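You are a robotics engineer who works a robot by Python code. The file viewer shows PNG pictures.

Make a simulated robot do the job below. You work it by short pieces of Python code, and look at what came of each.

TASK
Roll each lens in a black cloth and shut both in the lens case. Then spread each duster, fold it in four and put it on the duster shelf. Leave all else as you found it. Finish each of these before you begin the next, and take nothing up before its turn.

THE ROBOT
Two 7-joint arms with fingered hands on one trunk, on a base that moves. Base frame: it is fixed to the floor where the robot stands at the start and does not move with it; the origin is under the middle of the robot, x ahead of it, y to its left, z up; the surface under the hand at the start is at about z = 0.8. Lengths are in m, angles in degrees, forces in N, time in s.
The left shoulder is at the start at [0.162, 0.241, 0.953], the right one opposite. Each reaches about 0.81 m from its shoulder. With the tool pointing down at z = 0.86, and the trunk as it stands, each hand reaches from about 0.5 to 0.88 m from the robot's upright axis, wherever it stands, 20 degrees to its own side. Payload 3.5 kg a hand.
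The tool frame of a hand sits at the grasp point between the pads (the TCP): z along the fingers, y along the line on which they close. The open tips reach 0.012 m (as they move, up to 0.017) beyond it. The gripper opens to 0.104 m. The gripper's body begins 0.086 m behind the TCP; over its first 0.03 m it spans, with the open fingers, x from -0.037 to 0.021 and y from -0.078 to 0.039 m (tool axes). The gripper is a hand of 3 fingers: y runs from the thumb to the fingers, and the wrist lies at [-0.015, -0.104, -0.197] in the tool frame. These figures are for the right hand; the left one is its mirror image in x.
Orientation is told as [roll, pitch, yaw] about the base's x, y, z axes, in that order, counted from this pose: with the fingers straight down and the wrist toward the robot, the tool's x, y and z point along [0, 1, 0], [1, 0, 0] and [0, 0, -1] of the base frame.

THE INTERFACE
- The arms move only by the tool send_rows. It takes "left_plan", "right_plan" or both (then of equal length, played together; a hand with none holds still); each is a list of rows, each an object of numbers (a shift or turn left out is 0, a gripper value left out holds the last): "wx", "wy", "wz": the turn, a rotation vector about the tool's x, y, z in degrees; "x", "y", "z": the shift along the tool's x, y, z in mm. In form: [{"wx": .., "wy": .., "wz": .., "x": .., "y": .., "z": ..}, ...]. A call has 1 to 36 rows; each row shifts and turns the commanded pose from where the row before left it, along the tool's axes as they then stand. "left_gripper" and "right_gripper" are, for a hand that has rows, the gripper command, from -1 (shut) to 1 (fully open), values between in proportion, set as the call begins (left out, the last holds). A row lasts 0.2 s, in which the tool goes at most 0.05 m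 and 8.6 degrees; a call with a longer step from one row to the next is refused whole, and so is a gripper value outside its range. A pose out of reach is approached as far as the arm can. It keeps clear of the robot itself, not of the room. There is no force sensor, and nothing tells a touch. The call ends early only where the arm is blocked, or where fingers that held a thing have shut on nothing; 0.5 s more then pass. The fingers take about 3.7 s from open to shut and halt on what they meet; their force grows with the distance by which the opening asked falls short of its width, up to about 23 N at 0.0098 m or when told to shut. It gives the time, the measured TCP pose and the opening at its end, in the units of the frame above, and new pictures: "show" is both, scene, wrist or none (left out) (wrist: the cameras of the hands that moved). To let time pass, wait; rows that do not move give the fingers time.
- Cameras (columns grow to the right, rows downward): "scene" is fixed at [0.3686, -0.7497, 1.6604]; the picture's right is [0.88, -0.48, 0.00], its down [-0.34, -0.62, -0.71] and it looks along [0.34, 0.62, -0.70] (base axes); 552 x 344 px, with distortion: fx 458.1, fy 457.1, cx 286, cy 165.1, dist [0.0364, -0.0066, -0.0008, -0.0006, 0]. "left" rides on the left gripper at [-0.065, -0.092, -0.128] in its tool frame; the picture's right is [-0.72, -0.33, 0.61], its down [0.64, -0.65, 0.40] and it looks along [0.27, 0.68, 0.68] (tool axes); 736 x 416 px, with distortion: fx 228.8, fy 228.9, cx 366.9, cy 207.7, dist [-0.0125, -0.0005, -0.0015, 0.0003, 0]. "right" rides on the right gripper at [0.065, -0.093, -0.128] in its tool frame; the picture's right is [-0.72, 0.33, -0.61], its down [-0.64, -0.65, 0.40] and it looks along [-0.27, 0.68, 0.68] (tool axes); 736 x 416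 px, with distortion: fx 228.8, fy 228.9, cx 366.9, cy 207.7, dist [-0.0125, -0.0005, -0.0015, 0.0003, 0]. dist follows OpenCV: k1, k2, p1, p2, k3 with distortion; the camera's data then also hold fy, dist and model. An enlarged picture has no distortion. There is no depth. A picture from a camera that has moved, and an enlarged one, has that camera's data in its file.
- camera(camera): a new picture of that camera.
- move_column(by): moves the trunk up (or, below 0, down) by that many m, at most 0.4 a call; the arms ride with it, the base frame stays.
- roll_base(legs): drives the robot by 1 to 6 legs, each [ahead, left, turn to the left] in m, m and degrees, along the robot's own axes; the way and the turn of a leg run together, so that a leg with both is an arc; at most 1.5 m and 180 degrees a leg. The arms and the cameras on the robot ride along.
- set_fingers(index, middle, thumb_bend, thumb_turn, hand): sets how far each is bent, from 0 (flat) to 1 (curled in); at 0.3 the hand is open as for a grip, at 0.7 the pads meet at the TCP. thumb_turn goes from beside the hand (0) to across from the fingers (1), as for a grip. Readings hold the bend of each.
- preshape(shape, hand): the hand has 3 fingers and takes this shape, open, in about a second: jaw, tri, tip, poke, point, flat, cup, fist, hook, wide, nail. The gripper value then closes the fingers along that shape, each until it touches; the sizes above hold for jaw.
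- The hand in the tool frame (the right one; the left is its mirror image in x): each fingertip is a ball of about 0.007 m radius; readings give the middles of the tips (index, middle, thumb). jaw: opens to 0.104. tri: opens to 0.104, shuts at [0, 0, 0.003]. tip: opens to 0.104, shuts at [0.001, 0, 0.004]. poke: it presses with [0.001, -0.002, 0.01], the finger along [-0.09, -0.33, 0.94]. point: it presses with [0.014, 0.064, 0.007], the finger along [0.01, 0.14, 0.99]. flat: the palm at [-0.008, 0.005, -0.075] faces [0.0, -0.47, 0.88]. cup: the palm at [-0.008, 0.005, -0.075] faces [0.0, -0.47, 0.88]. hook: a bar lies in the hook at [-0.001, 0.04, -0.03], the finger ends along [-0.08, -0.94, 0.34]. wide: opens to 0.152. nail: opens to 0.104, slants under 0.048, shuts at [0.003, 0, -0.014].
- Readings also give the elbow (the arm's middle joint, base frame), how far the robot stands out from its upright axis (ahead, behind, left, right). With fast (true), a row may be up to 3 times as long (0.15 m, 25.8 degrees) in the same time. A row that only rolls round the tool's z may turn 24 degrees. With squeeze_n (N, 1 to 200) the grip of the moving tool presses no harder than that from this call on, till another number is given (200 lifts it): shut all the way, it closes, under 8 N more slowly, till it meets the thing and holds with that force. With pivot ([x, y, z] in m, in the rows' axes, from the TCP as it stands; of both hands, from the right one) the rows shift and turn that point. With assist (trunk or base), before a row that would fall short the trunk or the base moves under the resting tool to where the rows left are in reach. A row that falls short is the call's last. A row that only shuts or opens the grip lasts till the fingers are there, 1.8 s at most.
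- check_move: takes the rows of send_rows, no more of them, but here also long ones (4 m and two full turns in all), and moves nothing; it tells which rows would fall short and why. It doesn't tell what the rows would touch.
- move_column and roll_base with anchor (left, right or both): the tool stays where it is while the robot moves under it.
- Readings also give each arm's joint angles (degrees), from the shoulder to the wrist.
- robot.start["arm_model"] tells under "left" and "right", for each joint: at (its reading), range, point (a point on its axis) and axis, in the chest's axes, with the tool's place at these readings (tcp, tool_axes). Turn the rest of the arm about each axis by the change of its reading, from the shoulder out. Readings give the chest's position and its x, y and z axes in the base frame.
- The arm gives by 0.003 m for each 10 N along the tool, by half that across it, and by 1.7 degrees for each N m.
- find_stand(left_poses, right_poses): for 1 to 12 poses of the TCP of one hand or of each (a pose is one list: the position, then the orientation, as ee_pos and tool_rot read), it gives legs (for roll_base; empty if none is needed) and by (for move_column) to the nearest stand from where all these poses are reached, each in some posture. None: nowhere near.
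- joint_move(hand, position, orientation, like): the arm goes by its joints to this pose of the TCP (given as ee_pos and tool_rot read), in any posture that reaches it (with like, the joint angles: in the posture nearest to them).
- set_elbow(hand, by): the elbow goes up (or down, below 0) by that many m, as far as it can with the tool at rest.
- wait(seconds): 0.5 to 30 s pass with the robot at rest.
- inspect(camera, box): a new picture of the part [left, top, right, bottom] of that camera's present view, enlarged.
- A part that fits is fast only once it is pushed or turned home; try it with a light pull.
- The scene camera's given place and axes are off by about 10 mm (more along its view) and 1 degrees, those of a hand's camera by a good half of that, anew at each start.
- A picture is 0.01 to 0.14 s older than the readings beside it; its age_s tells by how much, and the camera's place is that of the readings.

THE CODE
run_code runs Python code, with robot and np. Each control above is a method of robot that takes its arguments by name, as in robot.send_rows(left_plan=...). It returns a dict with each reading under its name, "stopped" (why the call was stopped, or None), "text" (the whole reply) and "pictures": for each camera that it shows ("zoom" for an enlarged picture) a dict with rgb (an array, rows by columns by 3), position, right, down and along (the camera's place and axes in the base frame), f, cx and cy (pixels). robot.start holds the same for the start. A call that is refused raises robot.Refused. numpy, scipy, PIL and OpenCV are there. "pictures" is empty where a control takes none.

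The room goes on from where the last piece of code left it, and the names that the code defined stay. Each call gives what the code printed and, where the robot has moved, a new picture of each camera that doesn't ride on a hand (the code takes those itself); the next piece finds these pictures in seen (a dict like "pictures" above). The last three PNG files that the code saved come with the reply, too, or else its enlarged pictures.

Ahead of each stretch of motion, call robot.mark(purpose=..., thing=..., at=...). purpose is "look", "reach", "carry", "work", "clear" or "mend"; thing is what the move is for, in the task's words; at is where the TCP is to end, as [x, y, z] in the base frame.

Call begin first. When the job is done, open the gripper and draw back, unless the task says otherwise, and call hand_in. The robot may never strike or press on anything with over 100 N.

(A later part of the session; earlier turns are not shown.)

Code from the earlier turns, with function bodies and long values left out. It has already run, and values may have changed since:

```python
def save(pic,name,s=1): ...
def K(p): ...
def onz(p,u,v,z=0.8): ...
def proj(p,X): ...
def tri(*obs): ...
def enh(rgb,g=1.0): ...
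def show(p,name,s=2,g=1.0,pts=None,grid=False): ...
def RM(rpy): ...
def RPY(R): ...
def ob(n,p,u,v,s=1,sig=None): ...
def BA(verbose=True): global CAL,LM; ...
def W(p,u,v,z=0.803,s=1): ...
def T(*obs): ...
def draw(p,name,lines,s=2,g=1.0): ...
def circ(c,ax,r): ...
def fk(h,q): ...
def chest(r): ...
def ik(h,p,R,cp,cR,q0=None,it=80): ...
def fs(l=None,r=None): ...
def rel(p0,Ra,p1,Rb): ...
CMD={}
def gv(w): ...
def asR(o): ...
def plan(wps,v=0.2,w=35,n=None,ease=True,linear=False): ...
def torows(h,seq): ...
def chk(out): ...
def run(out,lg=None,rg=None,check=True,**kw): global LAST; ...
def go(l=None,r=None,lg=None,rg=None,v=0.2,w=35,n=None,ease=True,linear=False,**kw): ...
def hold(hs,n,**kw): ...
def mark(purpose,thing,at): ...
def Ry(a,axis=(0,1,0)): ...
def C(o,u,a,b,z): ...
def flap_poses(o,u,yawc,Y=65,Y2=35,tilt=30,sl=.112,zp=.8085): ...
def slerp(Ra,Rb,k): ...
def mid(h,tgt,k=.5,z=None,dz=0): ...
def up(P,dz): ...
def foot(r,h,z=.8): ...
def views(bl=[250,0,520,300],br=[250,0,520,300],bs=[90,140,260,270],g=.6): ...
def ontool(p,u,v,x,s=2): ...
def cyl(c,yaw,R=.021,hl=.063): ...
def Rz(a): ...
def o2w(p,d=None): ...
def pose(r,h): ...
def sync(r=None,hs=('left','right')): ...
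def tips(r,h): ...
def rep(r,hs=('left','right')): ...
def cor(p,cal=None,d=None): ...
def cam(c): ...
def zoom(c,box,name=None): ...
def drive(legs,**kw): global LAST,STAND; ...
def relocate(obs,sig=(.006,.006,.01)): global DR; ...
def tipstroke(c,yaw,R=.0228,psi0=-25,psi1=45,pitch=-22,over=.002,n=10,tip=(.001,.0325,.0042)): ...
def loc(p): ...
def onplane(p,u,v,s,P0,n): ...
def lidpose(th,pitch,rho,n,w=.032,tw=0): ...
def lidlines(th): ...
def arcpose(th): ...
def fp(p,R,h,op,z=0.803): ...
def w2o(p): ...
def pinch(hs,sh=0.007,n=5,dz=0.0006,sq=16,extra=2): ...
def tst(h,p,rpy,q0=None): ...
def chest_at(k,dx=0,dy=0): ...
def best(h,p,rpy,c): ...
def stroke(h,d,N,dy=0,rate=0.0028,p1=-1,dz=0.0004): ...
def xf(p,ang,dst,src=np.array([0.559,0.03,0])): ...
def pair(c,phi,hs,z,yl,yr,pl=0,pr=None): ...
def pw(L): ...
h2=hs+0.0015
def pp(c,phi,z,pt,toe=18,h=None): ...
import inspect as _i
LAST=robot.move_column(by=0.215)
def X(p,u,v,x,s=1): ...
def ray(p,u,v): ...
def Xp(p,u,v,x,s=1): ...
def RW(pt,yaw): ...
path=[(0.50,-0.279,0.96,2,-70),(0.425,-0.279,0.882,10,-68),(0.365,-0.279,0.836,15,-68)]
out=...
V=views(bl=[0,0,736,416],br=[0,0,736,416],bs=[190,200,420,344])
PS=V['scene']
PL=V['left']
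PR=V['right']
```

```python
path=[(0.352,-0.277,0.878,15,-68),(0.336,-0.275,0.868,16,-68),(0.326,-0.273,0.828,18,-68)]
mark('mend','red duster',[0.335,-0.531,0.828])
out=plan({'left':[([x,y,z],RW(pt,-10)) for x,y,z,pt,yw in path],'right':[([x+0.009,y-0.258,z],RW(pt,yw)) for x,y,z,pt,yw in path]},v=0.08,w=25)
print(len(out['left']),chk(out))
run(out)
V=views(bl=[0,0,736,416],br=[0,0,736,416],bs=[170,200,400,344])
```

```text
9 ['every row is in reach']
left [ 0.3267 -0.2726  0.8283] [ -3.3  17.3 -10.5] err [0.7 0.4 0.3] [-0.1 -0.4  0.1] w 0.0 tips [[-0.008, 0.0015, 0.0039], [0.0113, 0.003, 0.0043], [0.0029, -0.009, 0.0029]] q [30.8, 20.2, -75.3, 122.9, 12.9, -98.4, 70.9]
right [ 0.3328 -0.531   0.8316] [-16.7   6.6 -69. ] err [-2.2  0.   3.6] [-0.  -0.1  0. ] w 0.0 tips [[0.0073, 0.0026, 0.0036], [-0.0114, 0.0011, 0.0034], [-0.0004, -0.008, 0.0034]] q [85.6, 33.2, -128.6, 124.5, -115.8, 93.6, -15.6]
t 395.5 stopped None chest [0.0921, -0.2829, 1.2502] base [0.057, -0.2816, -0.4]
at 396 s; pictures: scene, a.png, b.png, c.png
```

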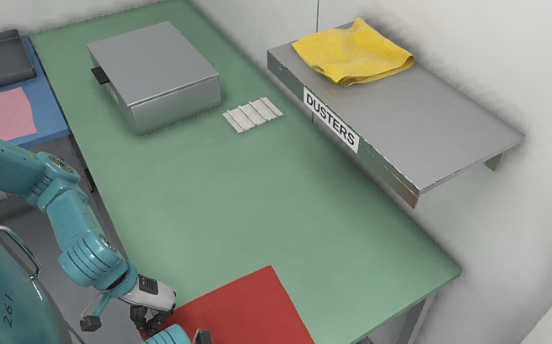

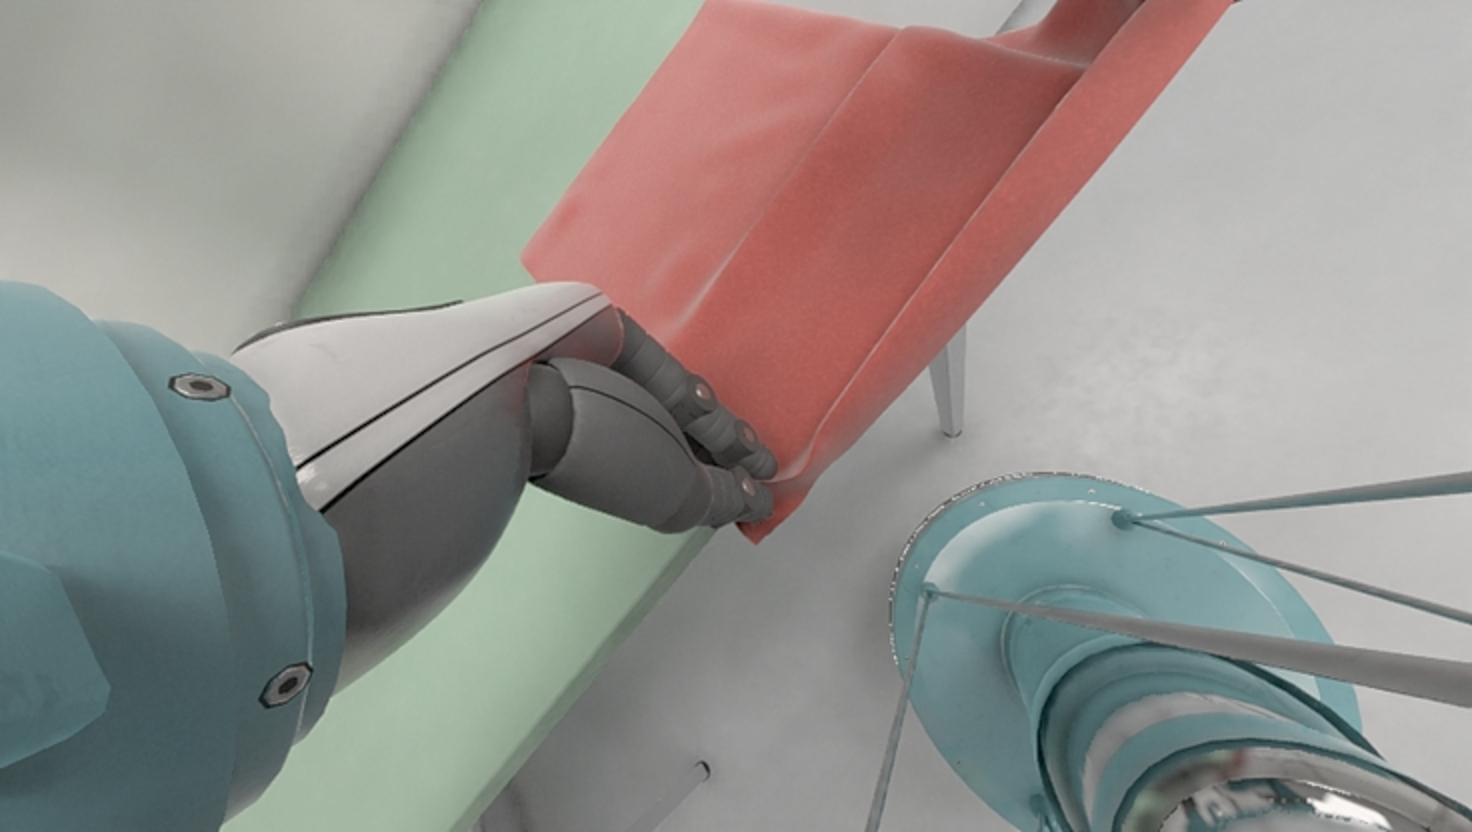

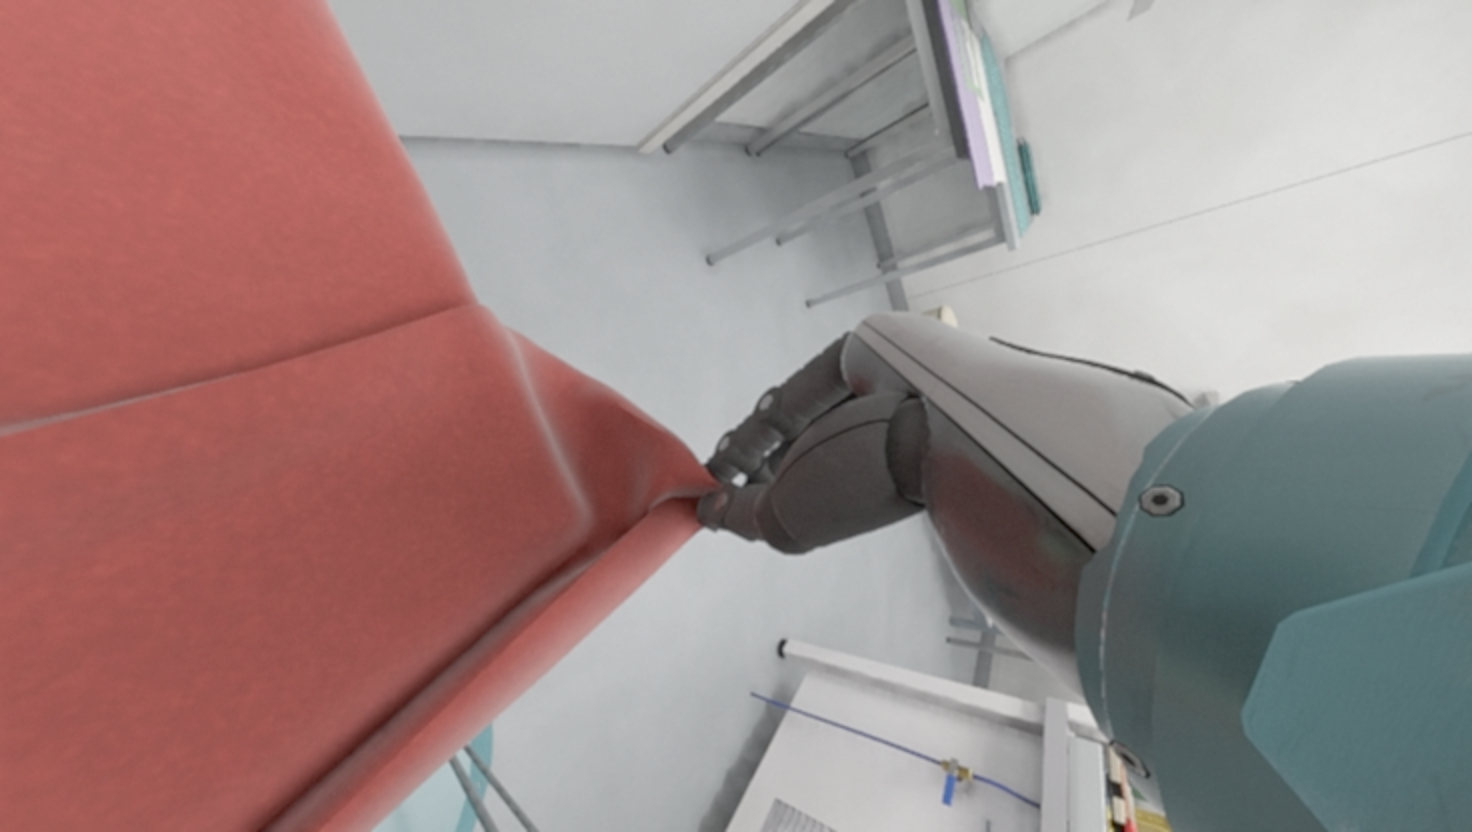

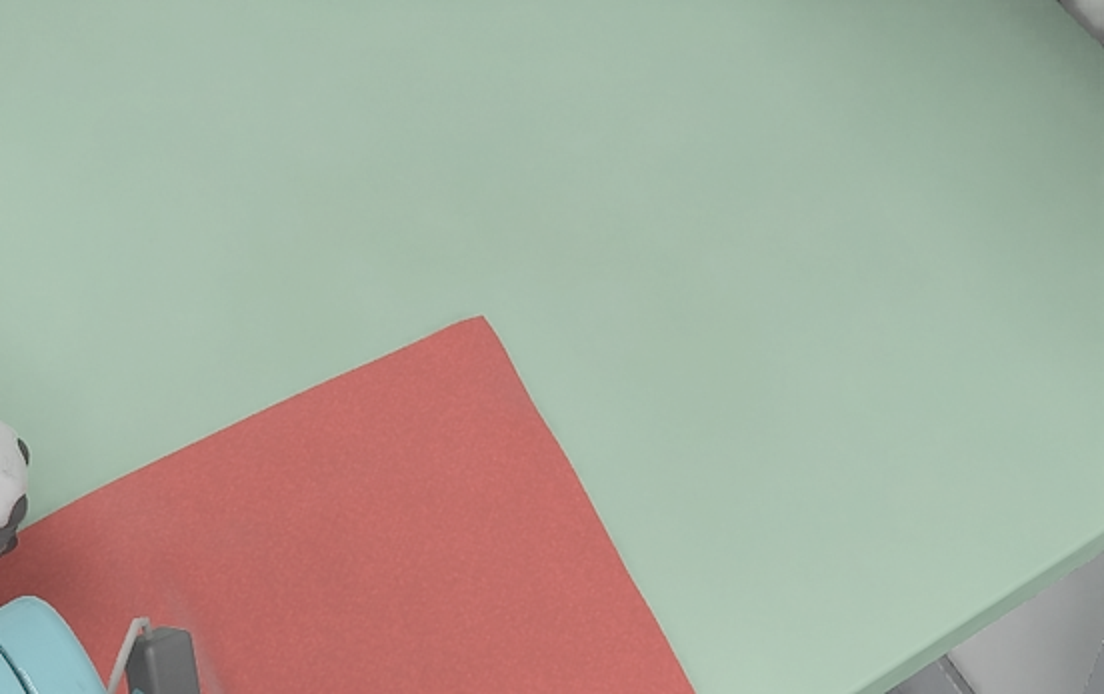

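```python
PS=V['scene'];PL=V['left'];PR=V['right']
for n,uv in dict(corner=(484,316),fe=(692,690),le=(30,525),le2=(300,393)).items(): print(n,W(PS,*uv,0.804,2))
print('corner',T((PS,484,316,2),(PL,521,260,2)))
print('farR',W(PL,703,2,0.802,2))
for uv in [(903,27),(800,158),(700,295)]: print(W(PL,*uv,0.808,2),W(PL,*uv,0.815,2))
for uv in [(470,303),(200,380),(0,432)]: print(W(PR,*uv,0.808,2),W(PR,*uv,0.815,2))
print(T((PL,903,27,2),(PR,470,303,2)))
zr=zoom('right',[100,90,340,290]);show(zr,'a.png',2,0.6)
zl=zoom('left',[380,0,580,110]);show(zl,'b.png',2,0.6)
```

```text
corner [ 0.5954 -0.2477  0.804 ]
fe [ 0.5886 -0.4383  0.804 ]
le [ 0.3835 -0.2447  0.804 ]
le2 [ 0.5074 -0.243   0.804 ]
corner (array([ 0.5969, -0.2448,  0.798 ]), [0.0005, 0.0005])
farR [ 0.5933 -0.4647  0.802 ]
[ 0.4316 -0.4761  0.808 ] [ 0.4249 -0.4697  0.815 ]
[ 0.4301 -0.4004  0.808 ] [ 0.4235 -0.3971  0.815 ]
[ 0.4241 -0.3152  0.808 ] [ 0.4178 -0.3153  0.815 ]
[ 0.4299 -0.4784  0.808 ] [ 0.4284 -0.4754  0.815 ]
[ 0.424  -0.4185  0.808 ] [ 0.4228 -0.4183  0.815 ]
[ 0.4224 -0.394   0.808 ] [ 0.4213 -0.395   0.815 ]
(array([ 0.4304, -0.4768,  0.8088]), [0.0014, 0.0014])
at 398 s; pictures: a.png, b.png
```

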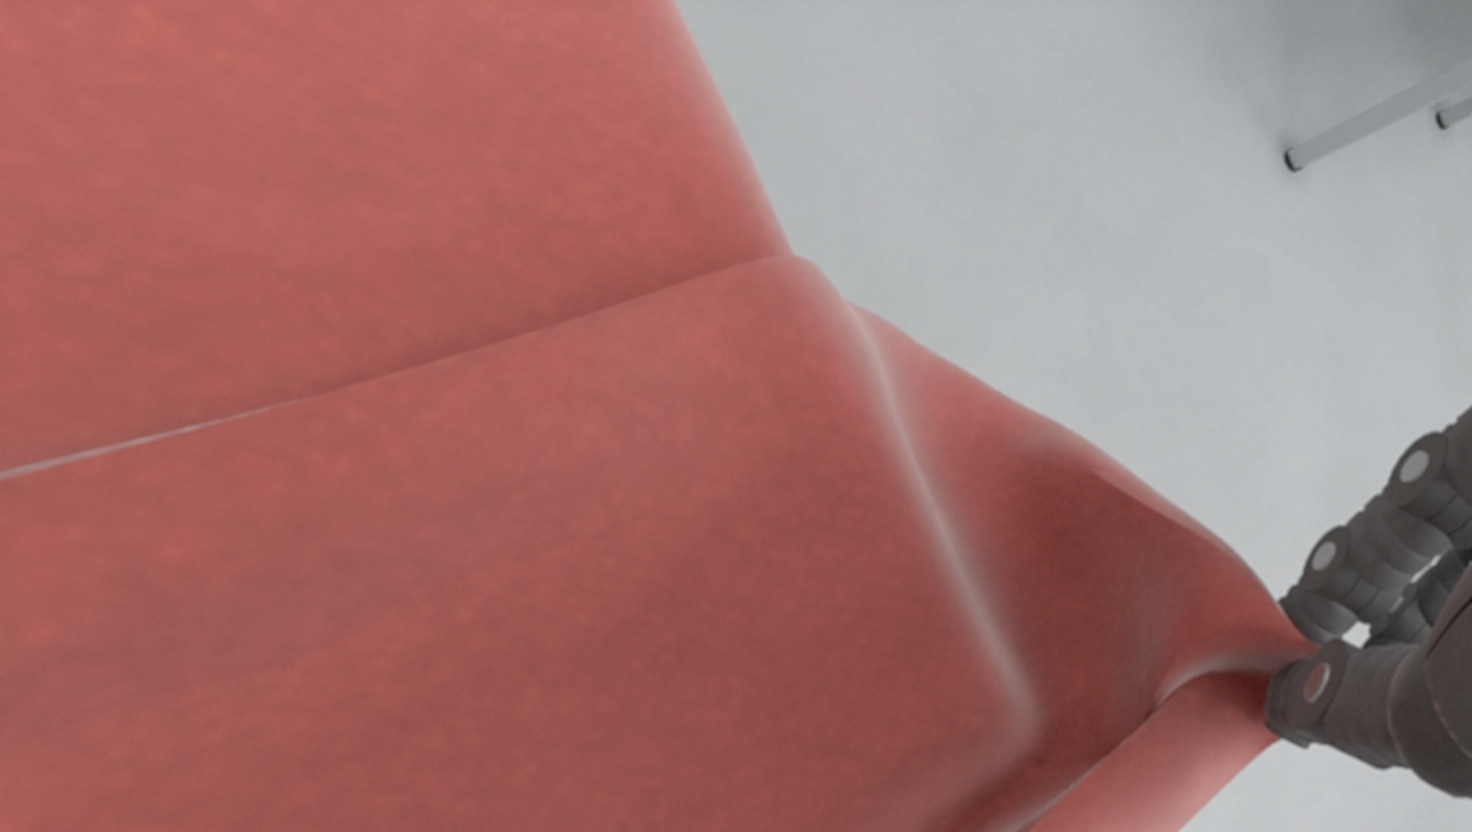

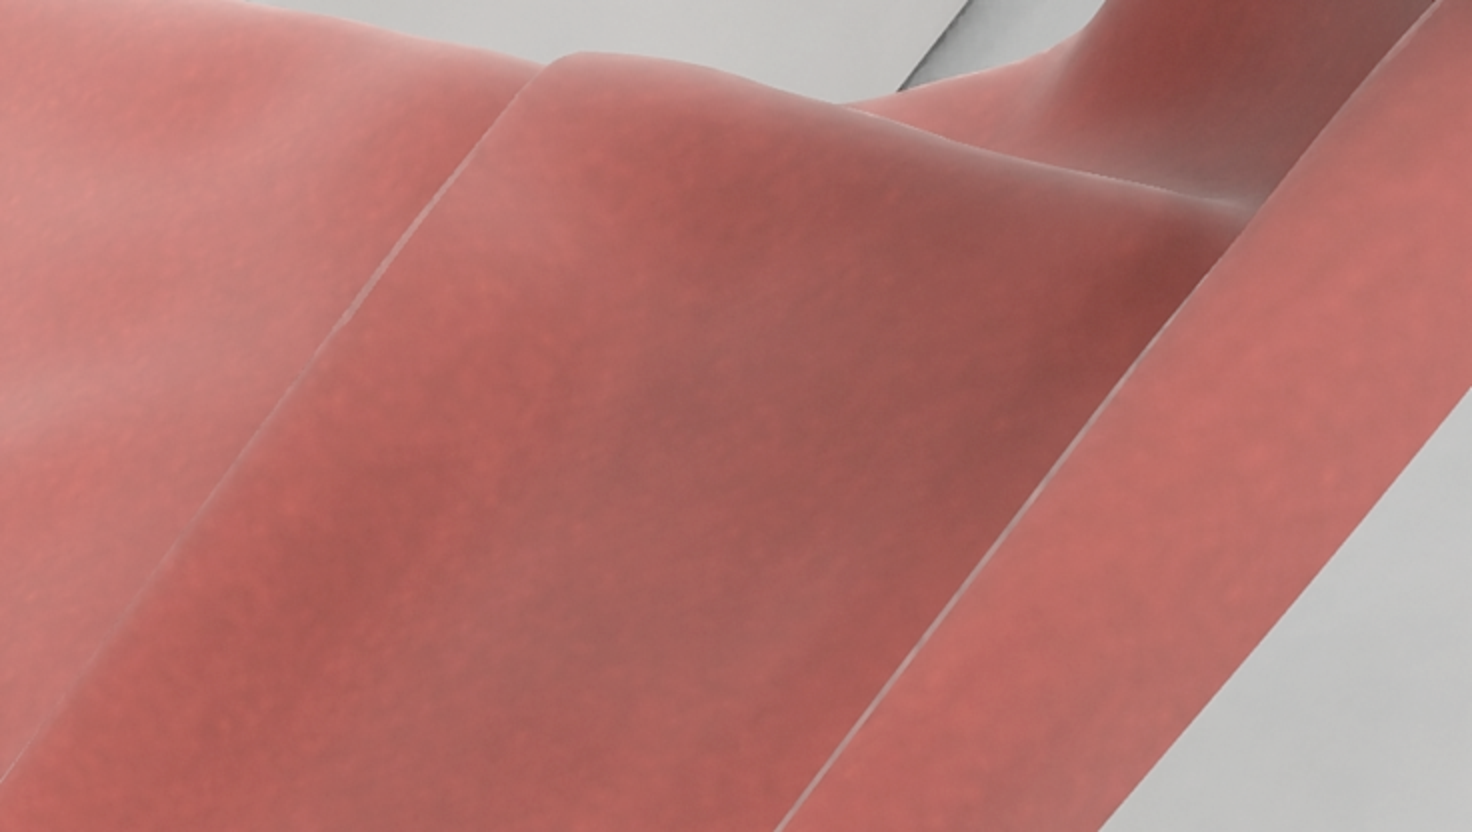

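```python
ch=chest(LAST)
for yaw in [-20,-10,0,10,20]:
    print(yaw,[round(float(best('right',p,[0,0,yaw],ch)[0]),1) for p in [[0.555,-0.28,0.811],[0.60,-0.21,0.811],[0.64,-0.145,0.811]]])
print([round(float(best('left',p,RPY(RW(12,-10)),ch)[0]),1) for p in [[0.326,-0.273,0.822],[0.41,-0.138,0.822]]])
p0,Rr0=CMD['right']
o1={'right':[(p0+np.array([0,0,-0.002*k]),Rr0) for k in range(1,5)]}
o2=plan({'right':[([0.36,-0.53,0.875],RW(12,-60)),([0.50,-0.40,0.885],RW(4,-30)),([0.555,-0.28,0.835],RW(0,-5))]},v=0.18,w=38)
print(len(o2['right']),chk(o2))
```

```text
-20 [21.9, 4.1, -142.3]
-10 [22.3, 9.0, -99.3]
0 [18.6, 13.0, -75.1]
10 [15.5, 16.5, -46.1]
20 [14.3, 19.5, -43.0]
[21.4, 20.7]
13 ['every row is in reach']
at 398 s; pictures: scene
```

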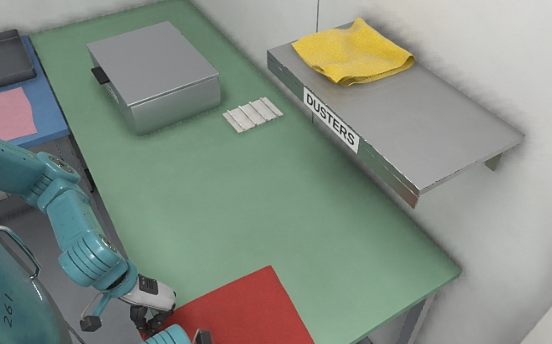

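```python
for pt in [-10,-18,-25]:
  for yaw in [10,20,30]:
    print(pt,yaw,[round(float(best('right',p,[0,pt,yaw],ch)[0]),1) for p in [[0.562,-0.28,0.811],[0.60,-0.21,0.811],[0.642,-0.15,0.811]]])
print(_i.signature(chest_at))
```

```text
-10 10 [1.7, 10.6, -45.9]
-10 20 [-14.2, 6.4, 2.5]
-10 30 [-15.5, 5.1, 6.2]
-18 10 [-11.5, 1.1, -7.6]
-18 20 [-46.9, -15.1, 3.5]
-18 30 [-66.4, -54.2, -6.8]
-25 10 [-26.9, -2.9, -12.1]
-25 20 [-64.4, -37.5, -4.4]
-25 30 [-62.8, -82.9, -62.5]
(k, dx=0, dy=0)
at 398 s; pictures: none, as the robot has not moved
```

```python
for pt in [0,-4,-8]:
  for yaw in [0,10,20,30]:
    print(pt,yaw,[round(float(best('right',p,[0,pt,yaw],ch)[0]),1) for p in [[0.562,-0.345,0.811],[0.60,-0.285,0.811],[0.637,-0.225,0.811]]])
print({k:v for k,v in LAST.items() if 'out' in k or 'stand' in k or 'reach' in k or 'ext' in k})
print(W(PL,952,434,0.0,2))
for uv in [(890,600),(930,520),(1040,472),(1150,495)]: print(W(PL,*uv,0.10,2),W(PL,*uv,0.2,2))
```

```text
0 0 [14.1, 22.3, 11.3]
0 10 [11.6, 20.5, 14.9]
0 20 [12.1, 21.1, 17.7]
0 30 [16.5, 26.0, 19.1]
-4 0 [8.6, 16.8, 12.2]
-4 10 [4.6, 13.4, 16.2]
-4 20 [3.9, 12.3, 19.6]
-4 30 [8.9, 15.9, 21.8]
-8 0 [3.8, 11.8, 12.5]
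-8 10 [-7.3, 6.8, 16.4]
-8 20 [-18.1, 3.6, 14.8]
-8 30 [2.2, 6.6, 18.4]
{'text': "time_s: 395.5\nleft_ee_pos: [0.3217, -0.2692, 0.8283]\nleft_tool_rot: [-3.3, 17.3, -11.1]\nleft_gripper_width: 0.0\nleft_shape: jaw\nleft_bend: [0.7, 0.71, 0.7, 1.0]\nleft_fingertips: [[-0.008, 0.0015, 0.0039], [0.0113, 0.003, 0.0043], [0.0029, -0.009, 0.0029]]\nleft_joint angles: [30.8, 20.2, -75.3, 122.9, 12.9, -98.4, 70.9]\nleft_elbow: [0.245, 0.035, 0.987]\nright_ee_pos: [0.3249, -0.5276, 0.8316]\nright_tool_rot: [-16.7, 6.6, -69.6]\nright_gripper_width: 0.0\nright_shape: jaw\nright_bend: [0.71, 0.71, 0.7, 1.0]\nright_fingertips: [[0.0073, 0.0026, 0.0036], [-0.0114, 0.0011, 0.0034], [-0.0004, -0.008, 0.0034]]\nright_joint angles: [85.6, 33.2, -128.6, 124.5, -115.8, 93.6, -15.6]\nright_elbow: [0.369, -0.671, 1.186]\nleft joints allow a turn about the tool's z of: [230.0, -20.0]\nright joints allow a turn about the tool's z of: [230.0, -110.0]\ntrunk travel left (down, up): [-0.345, 0.409]\nrobot x, y, heading: [0.057, -0.2816, -0.4]\nstands out: [0.38, 0.24, 0.38, 0.46]\nchest position: [0.0921, -0.2829, 1.2502]\nchest axes: [[0.9955, -0.0033, -0.0947], [0.0033, 1.0, 0.0], [0.0947, -0.0003, 0.9955]]", "left joints allow a turn about the tool's z of": [230.0, -20.0], "right joints allow a turn about the tool's z of": [230.0, -110.0], 'stands out': [0.38, 0.24, 0.38, 0.46]}
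[ 0.3878 -0.4387  0.    ]
[ 0.2507 -0.1247  0.1   ] [ 0.2521 -0.1464  0.2   ]
[ 0.2984 -0.2812  0.1   ] [ 0.2944 -0.2851  0.2   ]
[ 0.2336 -0.4652  0.1   ] [ 0.237  -0.4483  0.2   ]
[ 0.1115 -0.5344  0.1   ] [ 0.1287 -0.5097  0.2   ]
at 398 s; pictures: none, as the robot has not moved
```

```python
mark('clear','red duster',[0.335,-0.531,0.83])
p0,Rr0=CMD['right']
run({'right':[(p0+np.array([0,0,-0.002*min(k,3)]),Rr0) for k in range(1,5)]},rg=gv(0.03))
mark('reach','red duster',[0.555,-0.345,0.83])
o2=plan({'right':[([0.355,-0.535,0.868],RW(13,-60)),([0.49,-0.44,0.88],RW(5,-25)),([0.555,-0.345,0.83],RW(0,5))]},v=0.18,w=38)
print(len(o2['right']),chk(o2))
run(o2)
V=views(bl=[0,0,736,416],br=[0,0,736,416],bs=[170,200,400,344])
```

```text
right [ 0.3331 -0.531   0.8251] [-16.7   6.6 -69. ] err [-1.9 -0.   3.1] [-0.  -0.1  0. ] w 0.0307 tips [[0.0066, 0.0219, 0.0032], [-0.0105, 0.0223, 0.004], [0.0007, -0.0236, 0.0026]] q [84.8, 32.8, -128.9, 123.4, -116.5, 93.1, -15.6]
t 399.2 stopped None chest [0.0921, -0.2829, 1.2502] base [0.057, -0.2816, -0.4]
13 ['every row is in reach']
right [ 0.5525 -0.3456  0.8323] [-0.1  0.2  5. ] err [-2.5 -0.6  2.3] [-0.1  0.2  0. ] w 0.0307 tips [[0.0066, 0.0219, 0.0032], [-0.0105, 0.0223, 0.004], [0.0007, -0.0236, 0.0026]] q [92.4, 13.8, -130.5, 96.9, -146.3, 55.2, -67.4]
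t 402.3 stopped None chest [0.092, -0.283, 1.2504] base [0.057, -0.2816, -0.4]
at 402 s; pictures: scene, a.png, b.png, c.png
```

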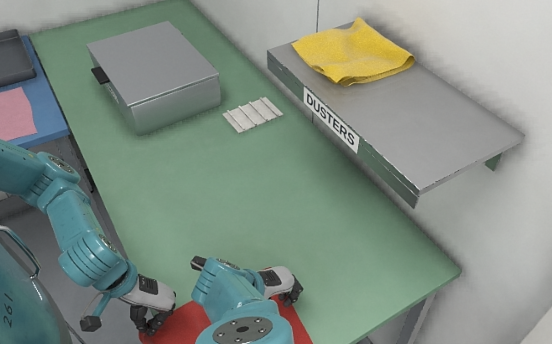

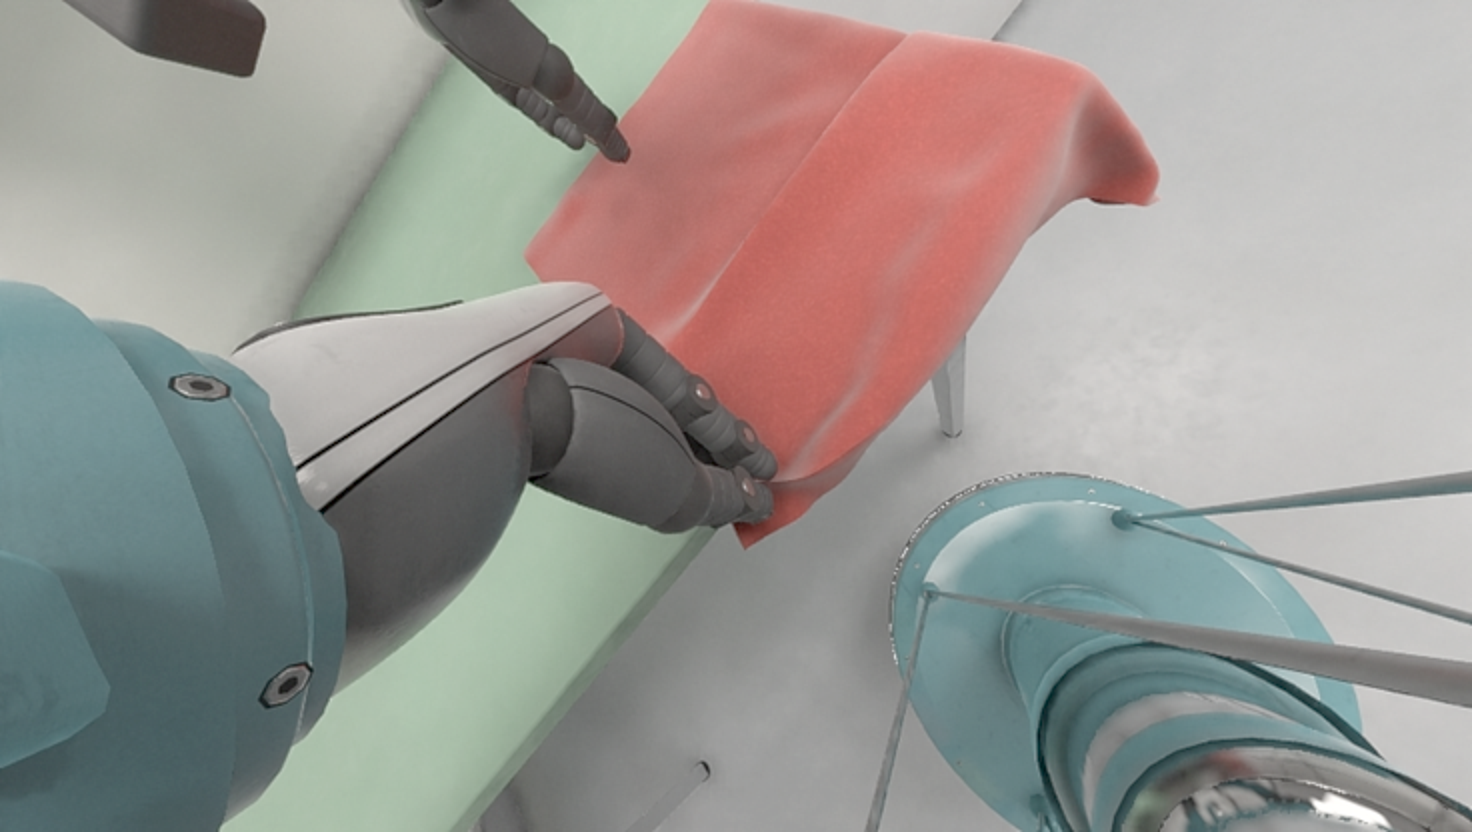

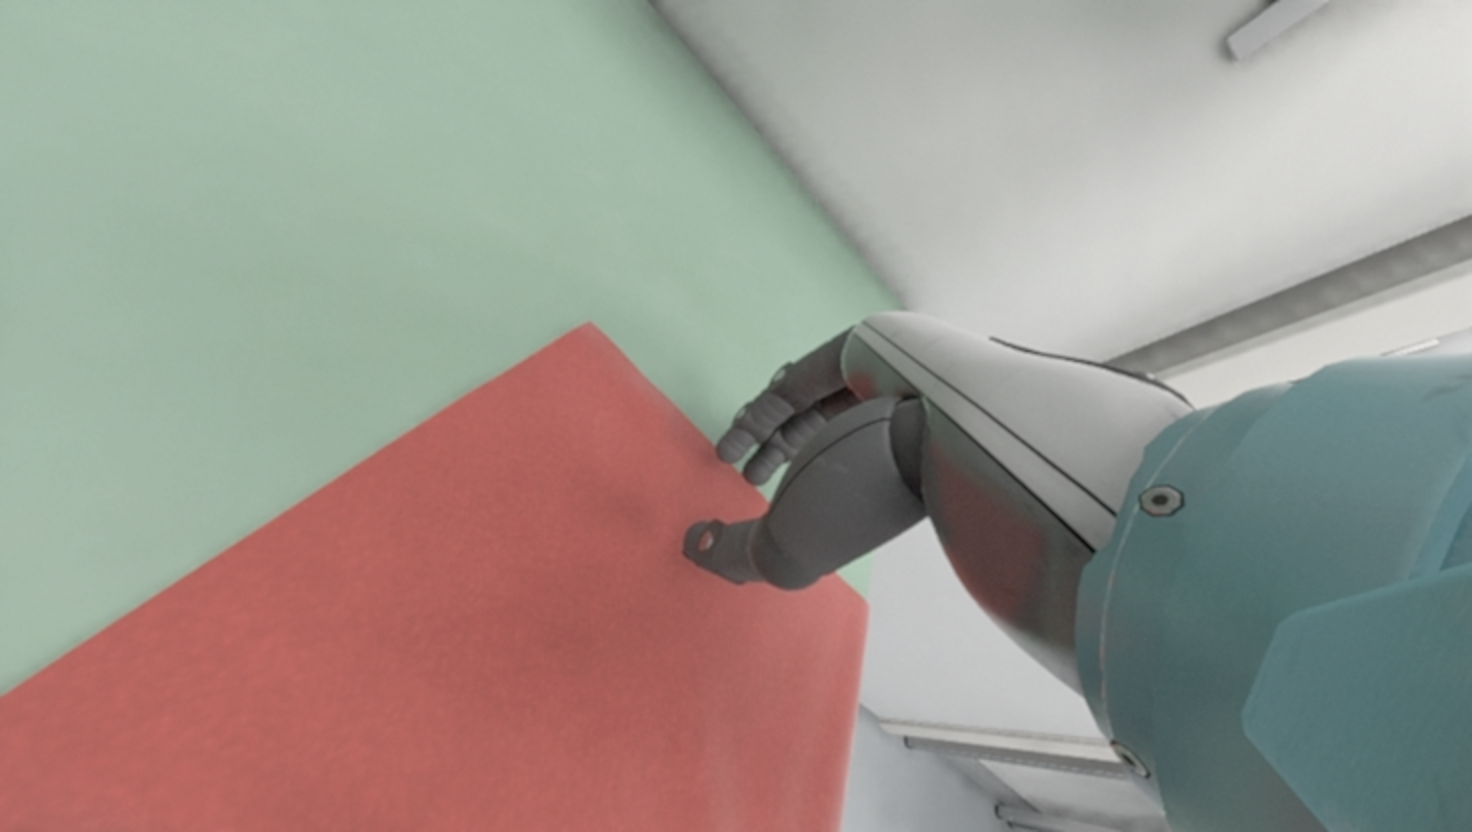

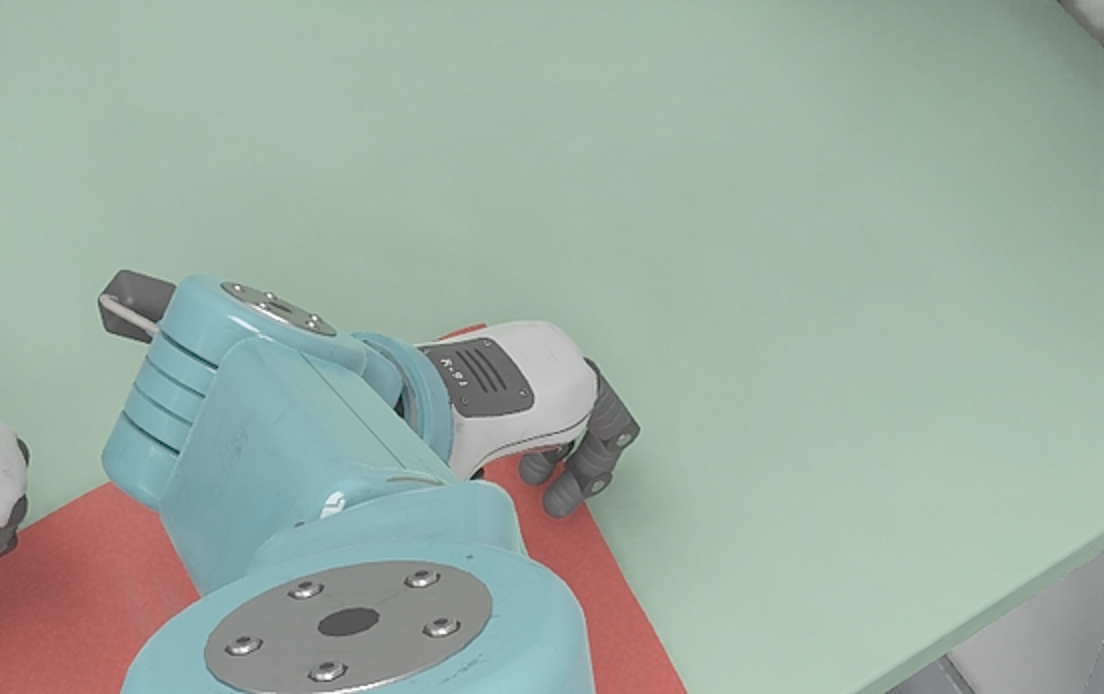

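```python
sync(hs=('right',))
mark('work','red duster',[0.637,-0.222,0.81])
go(r=([0.553,-0.345,0.8103],RW(0,5)),v=0.05)
pr,_=CMD['right'];pl,Rl=CMD['left']
out=plan({'left':[([0.334,-0.252,0.826],RW(16,-10)),([0.402,-0.150,0.822],RW(10,-8))],
          'right':[([0.570,-0.324,0.8103],RW(0,5)),([0.640,-0.222,0.8103],RW(0,5))]},v=0.06,w=20)
print(len(out['left']),chk(out))
run(out)
V=views(bl=[0,0,736,416],br=[0,0,736,416],bs=[170,180,400,344])
```

```text
Traceback (most recent call last):
  File "code177", line 3, in <module>
    go(r=([0.553,-0.345,0.8103],RW(0,5)),v=0.05)
    ~~^^^^^^^^^^^^^^^^^^^^^^^^^^^^^^^^^^^^^^^^^^
  File "code11", line 66, in go
    return run(plan(wps,v,w,n,ease,linear),lg,rg,**kw)
               ~~~~^^^^^^^^^^^^^^^^^^^^^^^
  File "code11", line 14, in plan
    ps=np.array([CMD[h][0]]+[np.array(a[0],float) for a in wps[h]]);Rs=[CMD[h][1]]+[asR(a[1]) for a in wps[h]]
ValueError: setting an array element with a sequence. The requested array has an inhomogeneous shape after 1 dimensions. The detected shape was (3,) + inhomogeneous part.
at 402 s; pictures: none, as the robot has not moved
```

```python
go(r=[([0.553,-0.345,0.8103],RW(0,5))],v=0.05)
out=plan({'left':[([0.334,-0.252,0.826],RW(16,-10)),([0.402,-0.150,0.822],RW(10,-8))],
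          'right':[([0.570,-0.324,0.8103],RW(0,5)),([0.640,-0.222,0.8103],RW(0,5))]},v=0.06,w=20)
print(len(out['left']),chk(out))
run(out)
V=views(bl=[0,0,736,416],br=[0,0,736,416],bs=[170,180,400,344])
```

```text
right [ 0.5543 -0.3447  0.812 ] [0.  0.  4.8] err [1.3 0.3 1.7] [-0.   0.  -0.2] w 0.031 tips [[0.0056, 0.0208, 0.0044], [-0.0105, 0.0223, 0.004], [0.0007, -0.0236, 0.0026]] q [89.2, 12.7, -130.9, 93.3, -148.5, 54.1, -66.6]
t 403.8 stopped None chest [0.0917, -0.283, 1.2504] base [0.057, -0.2816, -0.4]
15 ['every row is in reach']
left [ 0.4027 -0.1504  0.823 ] [-1.6  9.9 -8.5] err [ 0.7 -0.4  1. ] [-0.2  0.  -0.3] w 0.0 tips [[-0.008, 0.0015, 0.0039], [0.0113, 0.003, 0.0043], [0.0029, -0.009, 0.0029]] q [32.9, 43.2, -68.8, 125.7, 16.8, -79.8, 65.6]
right [ 0.6412 -0.2221  0.8123] [ 0.1 -0.1  4.8] err [ 1.2 -0.1  2. ] [ 0.1 -0.1 -0.2] w 0.0313 tips [[0.006, 0.022, 0.0039], [-0.0105, 0.0223, 0.004], [0.0007, -0.0236, 0.0026]] q [73.8, -10.3, -109.4, 43.8, -135.4, 48.6, -102.1]
t 407.2 stopped None chest [0.0917, -0.2831, 1.25] base [0.057, -0.2816, -0.4]
at 407 s; pictures: scene, a.png, b.png, c.png
```

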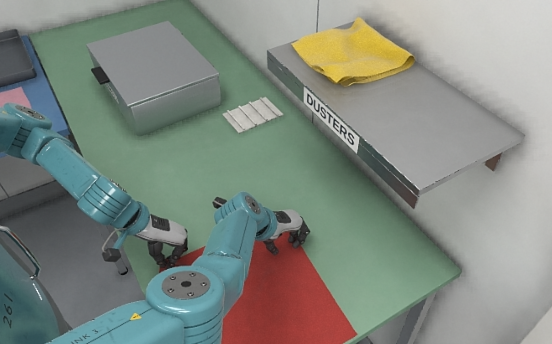

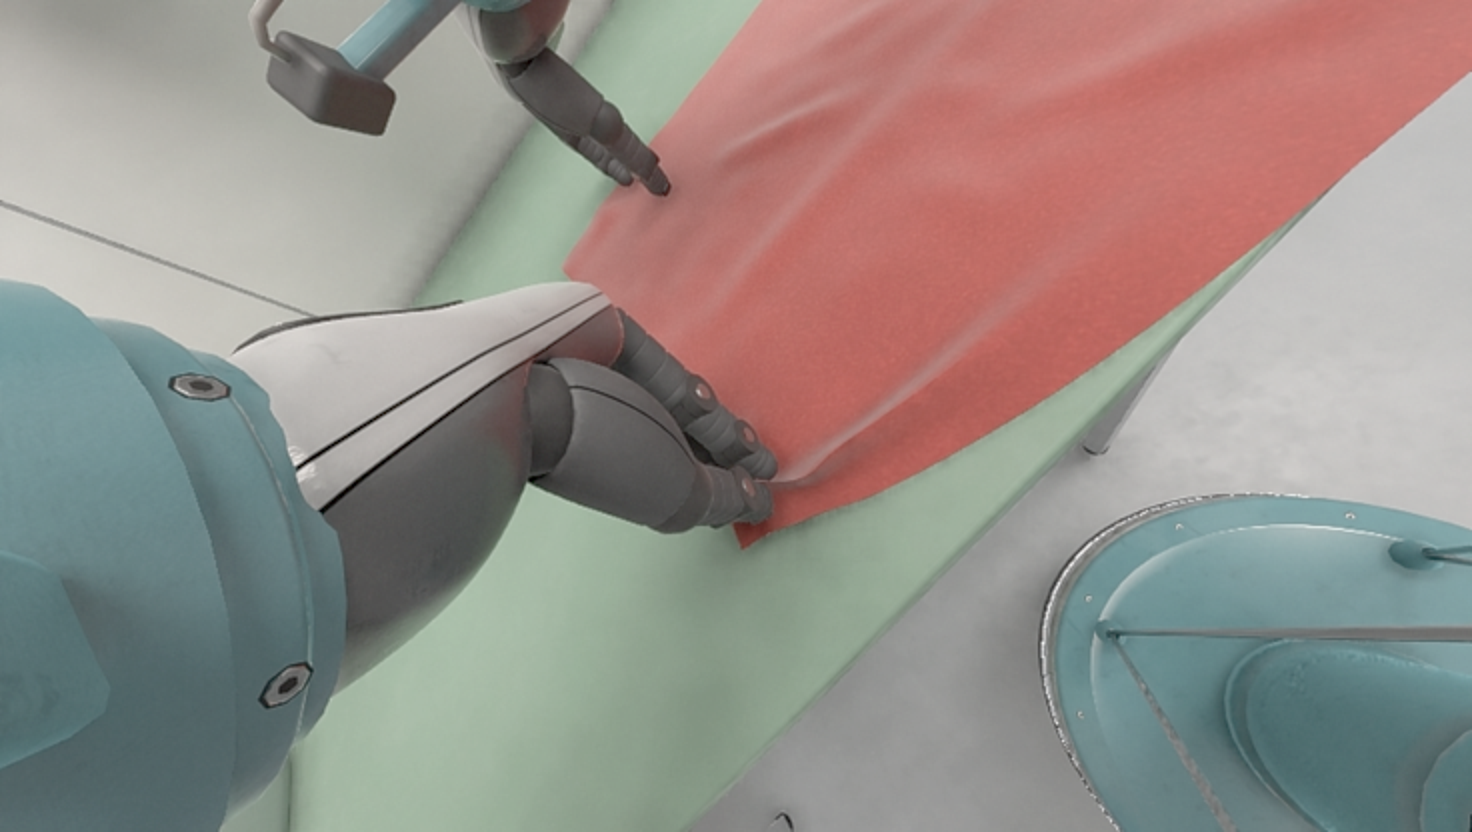

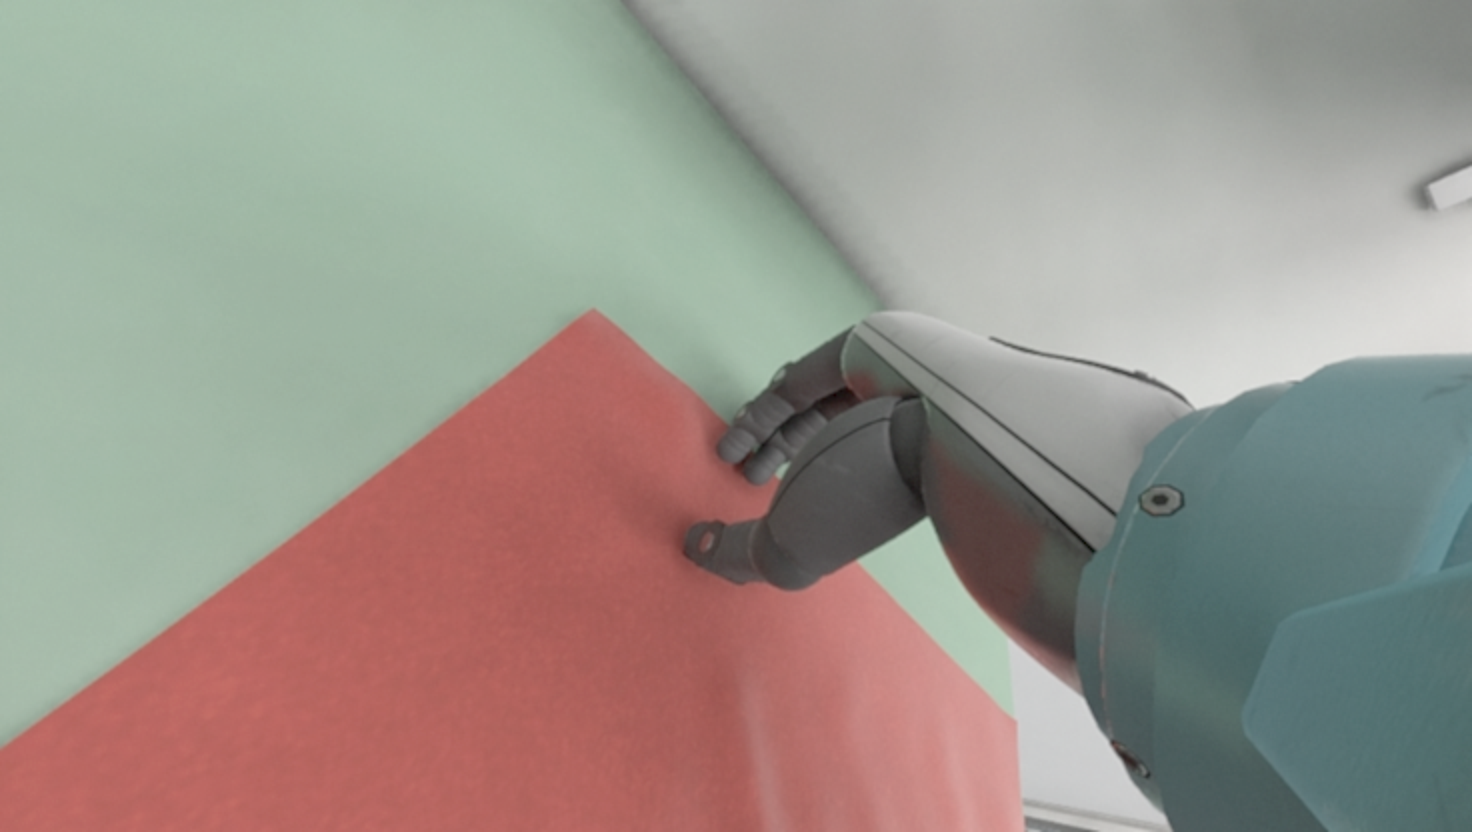

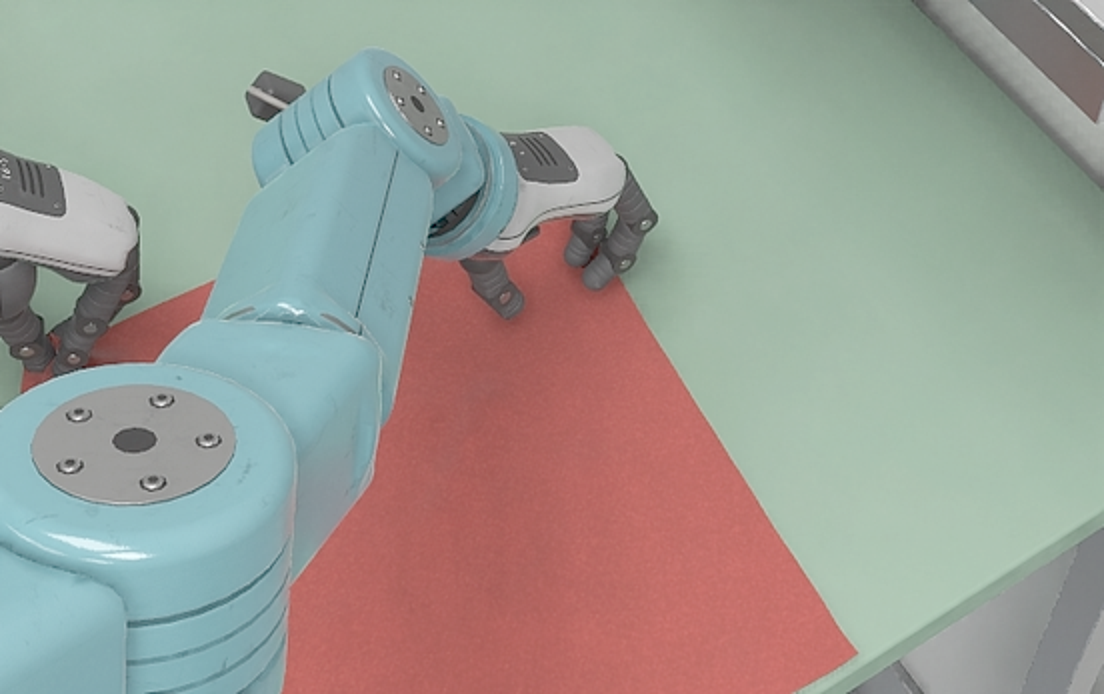

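```python
PS=V['scene'];PL=V['left'];PR=V['right']
print('farR',W(PS,858,654,0.803,2),W(PR,1017,722,0.803,2),'farL',W(PR,594,309,0.803,2),W(PL,562,268,0.803,2))
print('near',[W(PL,*uv,0.803,2) for uv in [(744,548),(900,480),(1200,290),(1470,75)]])
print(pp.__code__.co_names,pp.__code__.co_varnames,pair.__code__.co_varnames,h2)
ch=chest(LAST);c2=(ch[0]+np.array([0.07,0.035,0]),ch[1])
for x,z,pt in [(0.66,1.378,-28),(0.749,1.35,-28),(0.836,1.264,-27),(0.902,1.206,-24)]:
    q=pp([x,-0.33],92.3,z,pt,16)
    print(x,[ (h,round(float(best(h,v[0],v[1] if np.ndim(v[1])==1 else RPY(v[1]),c2)[0]),1)) for h,v in zip(['left','right'],q)] if not isinstance(q,dict) else q)
```

```text
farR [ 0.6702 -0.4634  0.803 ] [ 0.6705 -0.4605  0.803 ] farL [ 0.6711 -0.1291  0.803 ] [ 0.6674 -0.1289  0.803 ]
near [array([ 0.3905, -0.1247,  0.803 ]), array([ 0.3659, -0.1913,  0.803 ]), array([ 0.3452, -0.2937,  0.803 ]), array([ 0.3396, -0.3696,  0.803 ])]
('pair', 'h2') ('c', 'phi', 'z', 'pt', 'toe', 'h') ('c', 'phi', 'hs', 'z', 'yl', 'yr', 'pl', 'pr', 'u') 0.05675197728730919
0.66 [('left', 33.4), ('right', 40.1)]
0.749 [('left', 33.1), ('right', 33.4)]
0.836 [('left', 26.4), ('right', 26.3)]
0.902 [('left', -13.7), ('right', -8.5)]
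at 407 s; pictures: none, as the robot has not moved
```

```python
def mg(q,c): return [round(float(best(h,v[0],v[1] if np.ndim(v[1])==1 else RPY(v[1]),c)[0]),1) for h,v in zip(['left','right'],q)]
for dx,dy in [(0.07,0.03),(0.085,0.03)]:
    c2=(ch[0]+np.array([dx,dy,0]),ch[1])
    for x,pt in [(0.885,-24),(0.895,-24),(0.895,-28),(0.902,-28)]:
        print(dx,dy,x,pt,mg(pp([x,-0.33],92.3,1.206,pt,16),c2))
c2=(ch[0]+np.array([0.08,0.03,0]),ch[1])
cx,cy=0.505+0.08,-0.296+0.03
for yl_,yr_ in [(0,0),(0,-10),(10,-10)]:
    print('pinch1',mg(pair([cx,cy],90,0.1475,0.81,yl_,yr_),c2))
print(pair([cx,cy],90,0.1475,0.81,0,0),pair([cx,cy],120,0.1475,0.81,10,20))
u=np.array([np.cos(np.radians(29)),np.sin(np.radians(29))])
for st in [np.array([0.54,-0.30]),np.array([0.56,-0.28]),np.array([0.585,-0.266])]:
  for yl_,yr_ in [(20,20),(29,29)]:
    print(st,yl_,[mg(pair(st+u*s,119,0.1475,z,yl_,yr_,pt),c2) for s,z,pt in [(0,0.988,5),(0.03,0.963,0),(0.08,0.917,0),(0.135,0.862,0),(0.178,0.82,0)]])
```

```text
0.07 0.03 0.885 -24 [13.9, 9.5]
0.07 0.03 0.895 -24 [-4.8, 3.3]
0.07 0.03 0.895 -28 [15.4, 12.2]
0.07 0.03 0.902 -28 [8.2, 7.3]
0.085 0.03 0.885 -24 [20.5, 17.2]
0.085 0.03 0.895 -24 [16.8, 12.2]
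0.085 0.03 0.895 -28 [21.3, 21.3]
0.085 0.03 0.902 -28 [19.0, 17.3]
pinch1 [35.6, 1.3]
pinch1 [35.6, 5.1]
pinch1 [35.7, 5.1]
((array([ 0.585 , -0.1185,  0.81  ]), array([[ 0.,  1.,  0.],
       [ 1.,  0.,  0.],
       [ 0.,  0., -1.]])), (array([ 0.585 , -0.4135,  0.81  ]), array([[ 0.,  1.,  0.],
       [ 1.,  0.,  0.],
       [ 0.,  0., -1.]]))) ((array([ 0.5112, -0.1383,  0.81  ]), array([[-0.1736,  0.9848,  0.    ],
       [ 0.9848,  0.1736,  0.    ],
       [ 0.    ,  0.    , -1.    ]])), (array([ 0.6587, -0.3937,  0.81  ]), array([[-0.342 ,  0.9397,  0.    ],
       [ 0.9397,  0.342 ,  0.    ],
       [ 0.    ,  0.    , -1.    ]])))
[ 0.54 -0.3 ] 20 [[6.1, 26.2], [8.4, 30.3], [15.3, 31.6], [24.7, 35.0], [35.0, 35.7]]
[ 0.54 -0.3 ] 29 [[8.6, 27.9], [11.4, 32.3], [13.1, 38.7], [19.5, 33.3], [28.9, 12.5]]
[ 0.56 -0.28] 20 [[6.7, 31.5], [9.3, 34.7], [18.2, 34.6], [28.8, 38.7], [39.1, 21.7]]
[ 0.56 -0.28] 29 [[9.0, 33.2], [12.0, 37.8], [15.0, 37.6], [23.2, 27.9], [32.9, -14.6]]
[ 0.585 -0.266] 20 [[9.5, 38.4], [12.3, 37.8], [21.7, 38.6], [32.9, 35.4], [43.3, -12.1]]
[ 0.585 -0.266] 29 [[11.7, 34.7], [14.9, 38.0], [17.7, 34.3], [27.0, 15.1], [37.0, -45.7]]
at 407 s; pictures: none, as the robot has not moved
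```

```python
mark('work','red duster',[0.72,-0.192,0.812])
r=drive([[0.08,0.032,0]])
rep(LAST);print(CMD)
V=views(bl=[0,0,736,416],br=[0,0,736,416],bs=[170,160,440,344])
```

```text
left [ 0.4807 -0.1178  0.8223] [-1.5  9.7 -8.5] err [0. 0. 0.] [0. 0. 0.] w 0.0 tips [[-0.008, 0.0015, 0.0039], [0.0113, 0.003, 0.0043], [0.0029, -0.009, 0.0029]] q [32.8, 43.2, -68.9, 125.7, 16.5, -79.7, 65.6]
right [ 0.7194 -0.1898  0.8123] [ 0.  -0.1  4.8] err [0. 0. 0.] [0. 0. 0.] w 0.0298 tips [[0.006, 0.022, 0.0039], [-0.0107, 0.021, 0.0034], [0.0007, -0.0236, 0.0026]] q [73.8, -10.3, -109.4, 43.8, -135.5, 48.6, -102.1]
t 408.9 stopped None chest [0.1702, -0.2516, 1.25] base [0.1318, -0.255, -0.6]
left [ 0.4807 -0.1178  0.8223] [-1.5  9.7 -8.5] err [0. 0. 0.] [0. 0. 0.] w 0.0 tips [[-0.008, 0.0015, 0.0039], [0.0113, 0.003, 0.0043], [0.0029, -0.009, 0.0029]] q [32.8, 43.2, -68.9, 125.7, 16.5, -79.7, 65.6]
right [ 0.7194 -0.1898  0.8123] [ 0.  -0.1  4.8] err [0. 0. 0.] [0. 0. 0.] w 0.0298 tips [[0.006, 0.022, 0.0039], [-0.0107, 0.021, 0.0034], [0.0007, -0.0236, 0.0026]] q [73.8, -10.3, -109.4, 43.8, -135.5, 48.6, -102.1]
t 408.9 stopped None chest [0.1702, -0.2516, 1.25] base [0.1318, -0.255, -0.6]
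{'left': (array([ 0.4807, -0.1178,  0.8223]), array([[ 0.1429,  0.9749, -0.1705],
       [ 0.9894, -0.1452, -0.0011],
       [-0.0258, -0.1685, -0.9854]])), 'right': (array([ 0.7194, -0.1898,  0.8123]), array([[-0.0842,  0.9965,  0.0017],
       [ 0.9965,  0.0842,  0.0001],
       [ 0.    ,  0.0017, -1.    ]]))}
at 409 s; pictures: scene, a.png, b.png, c.png
```

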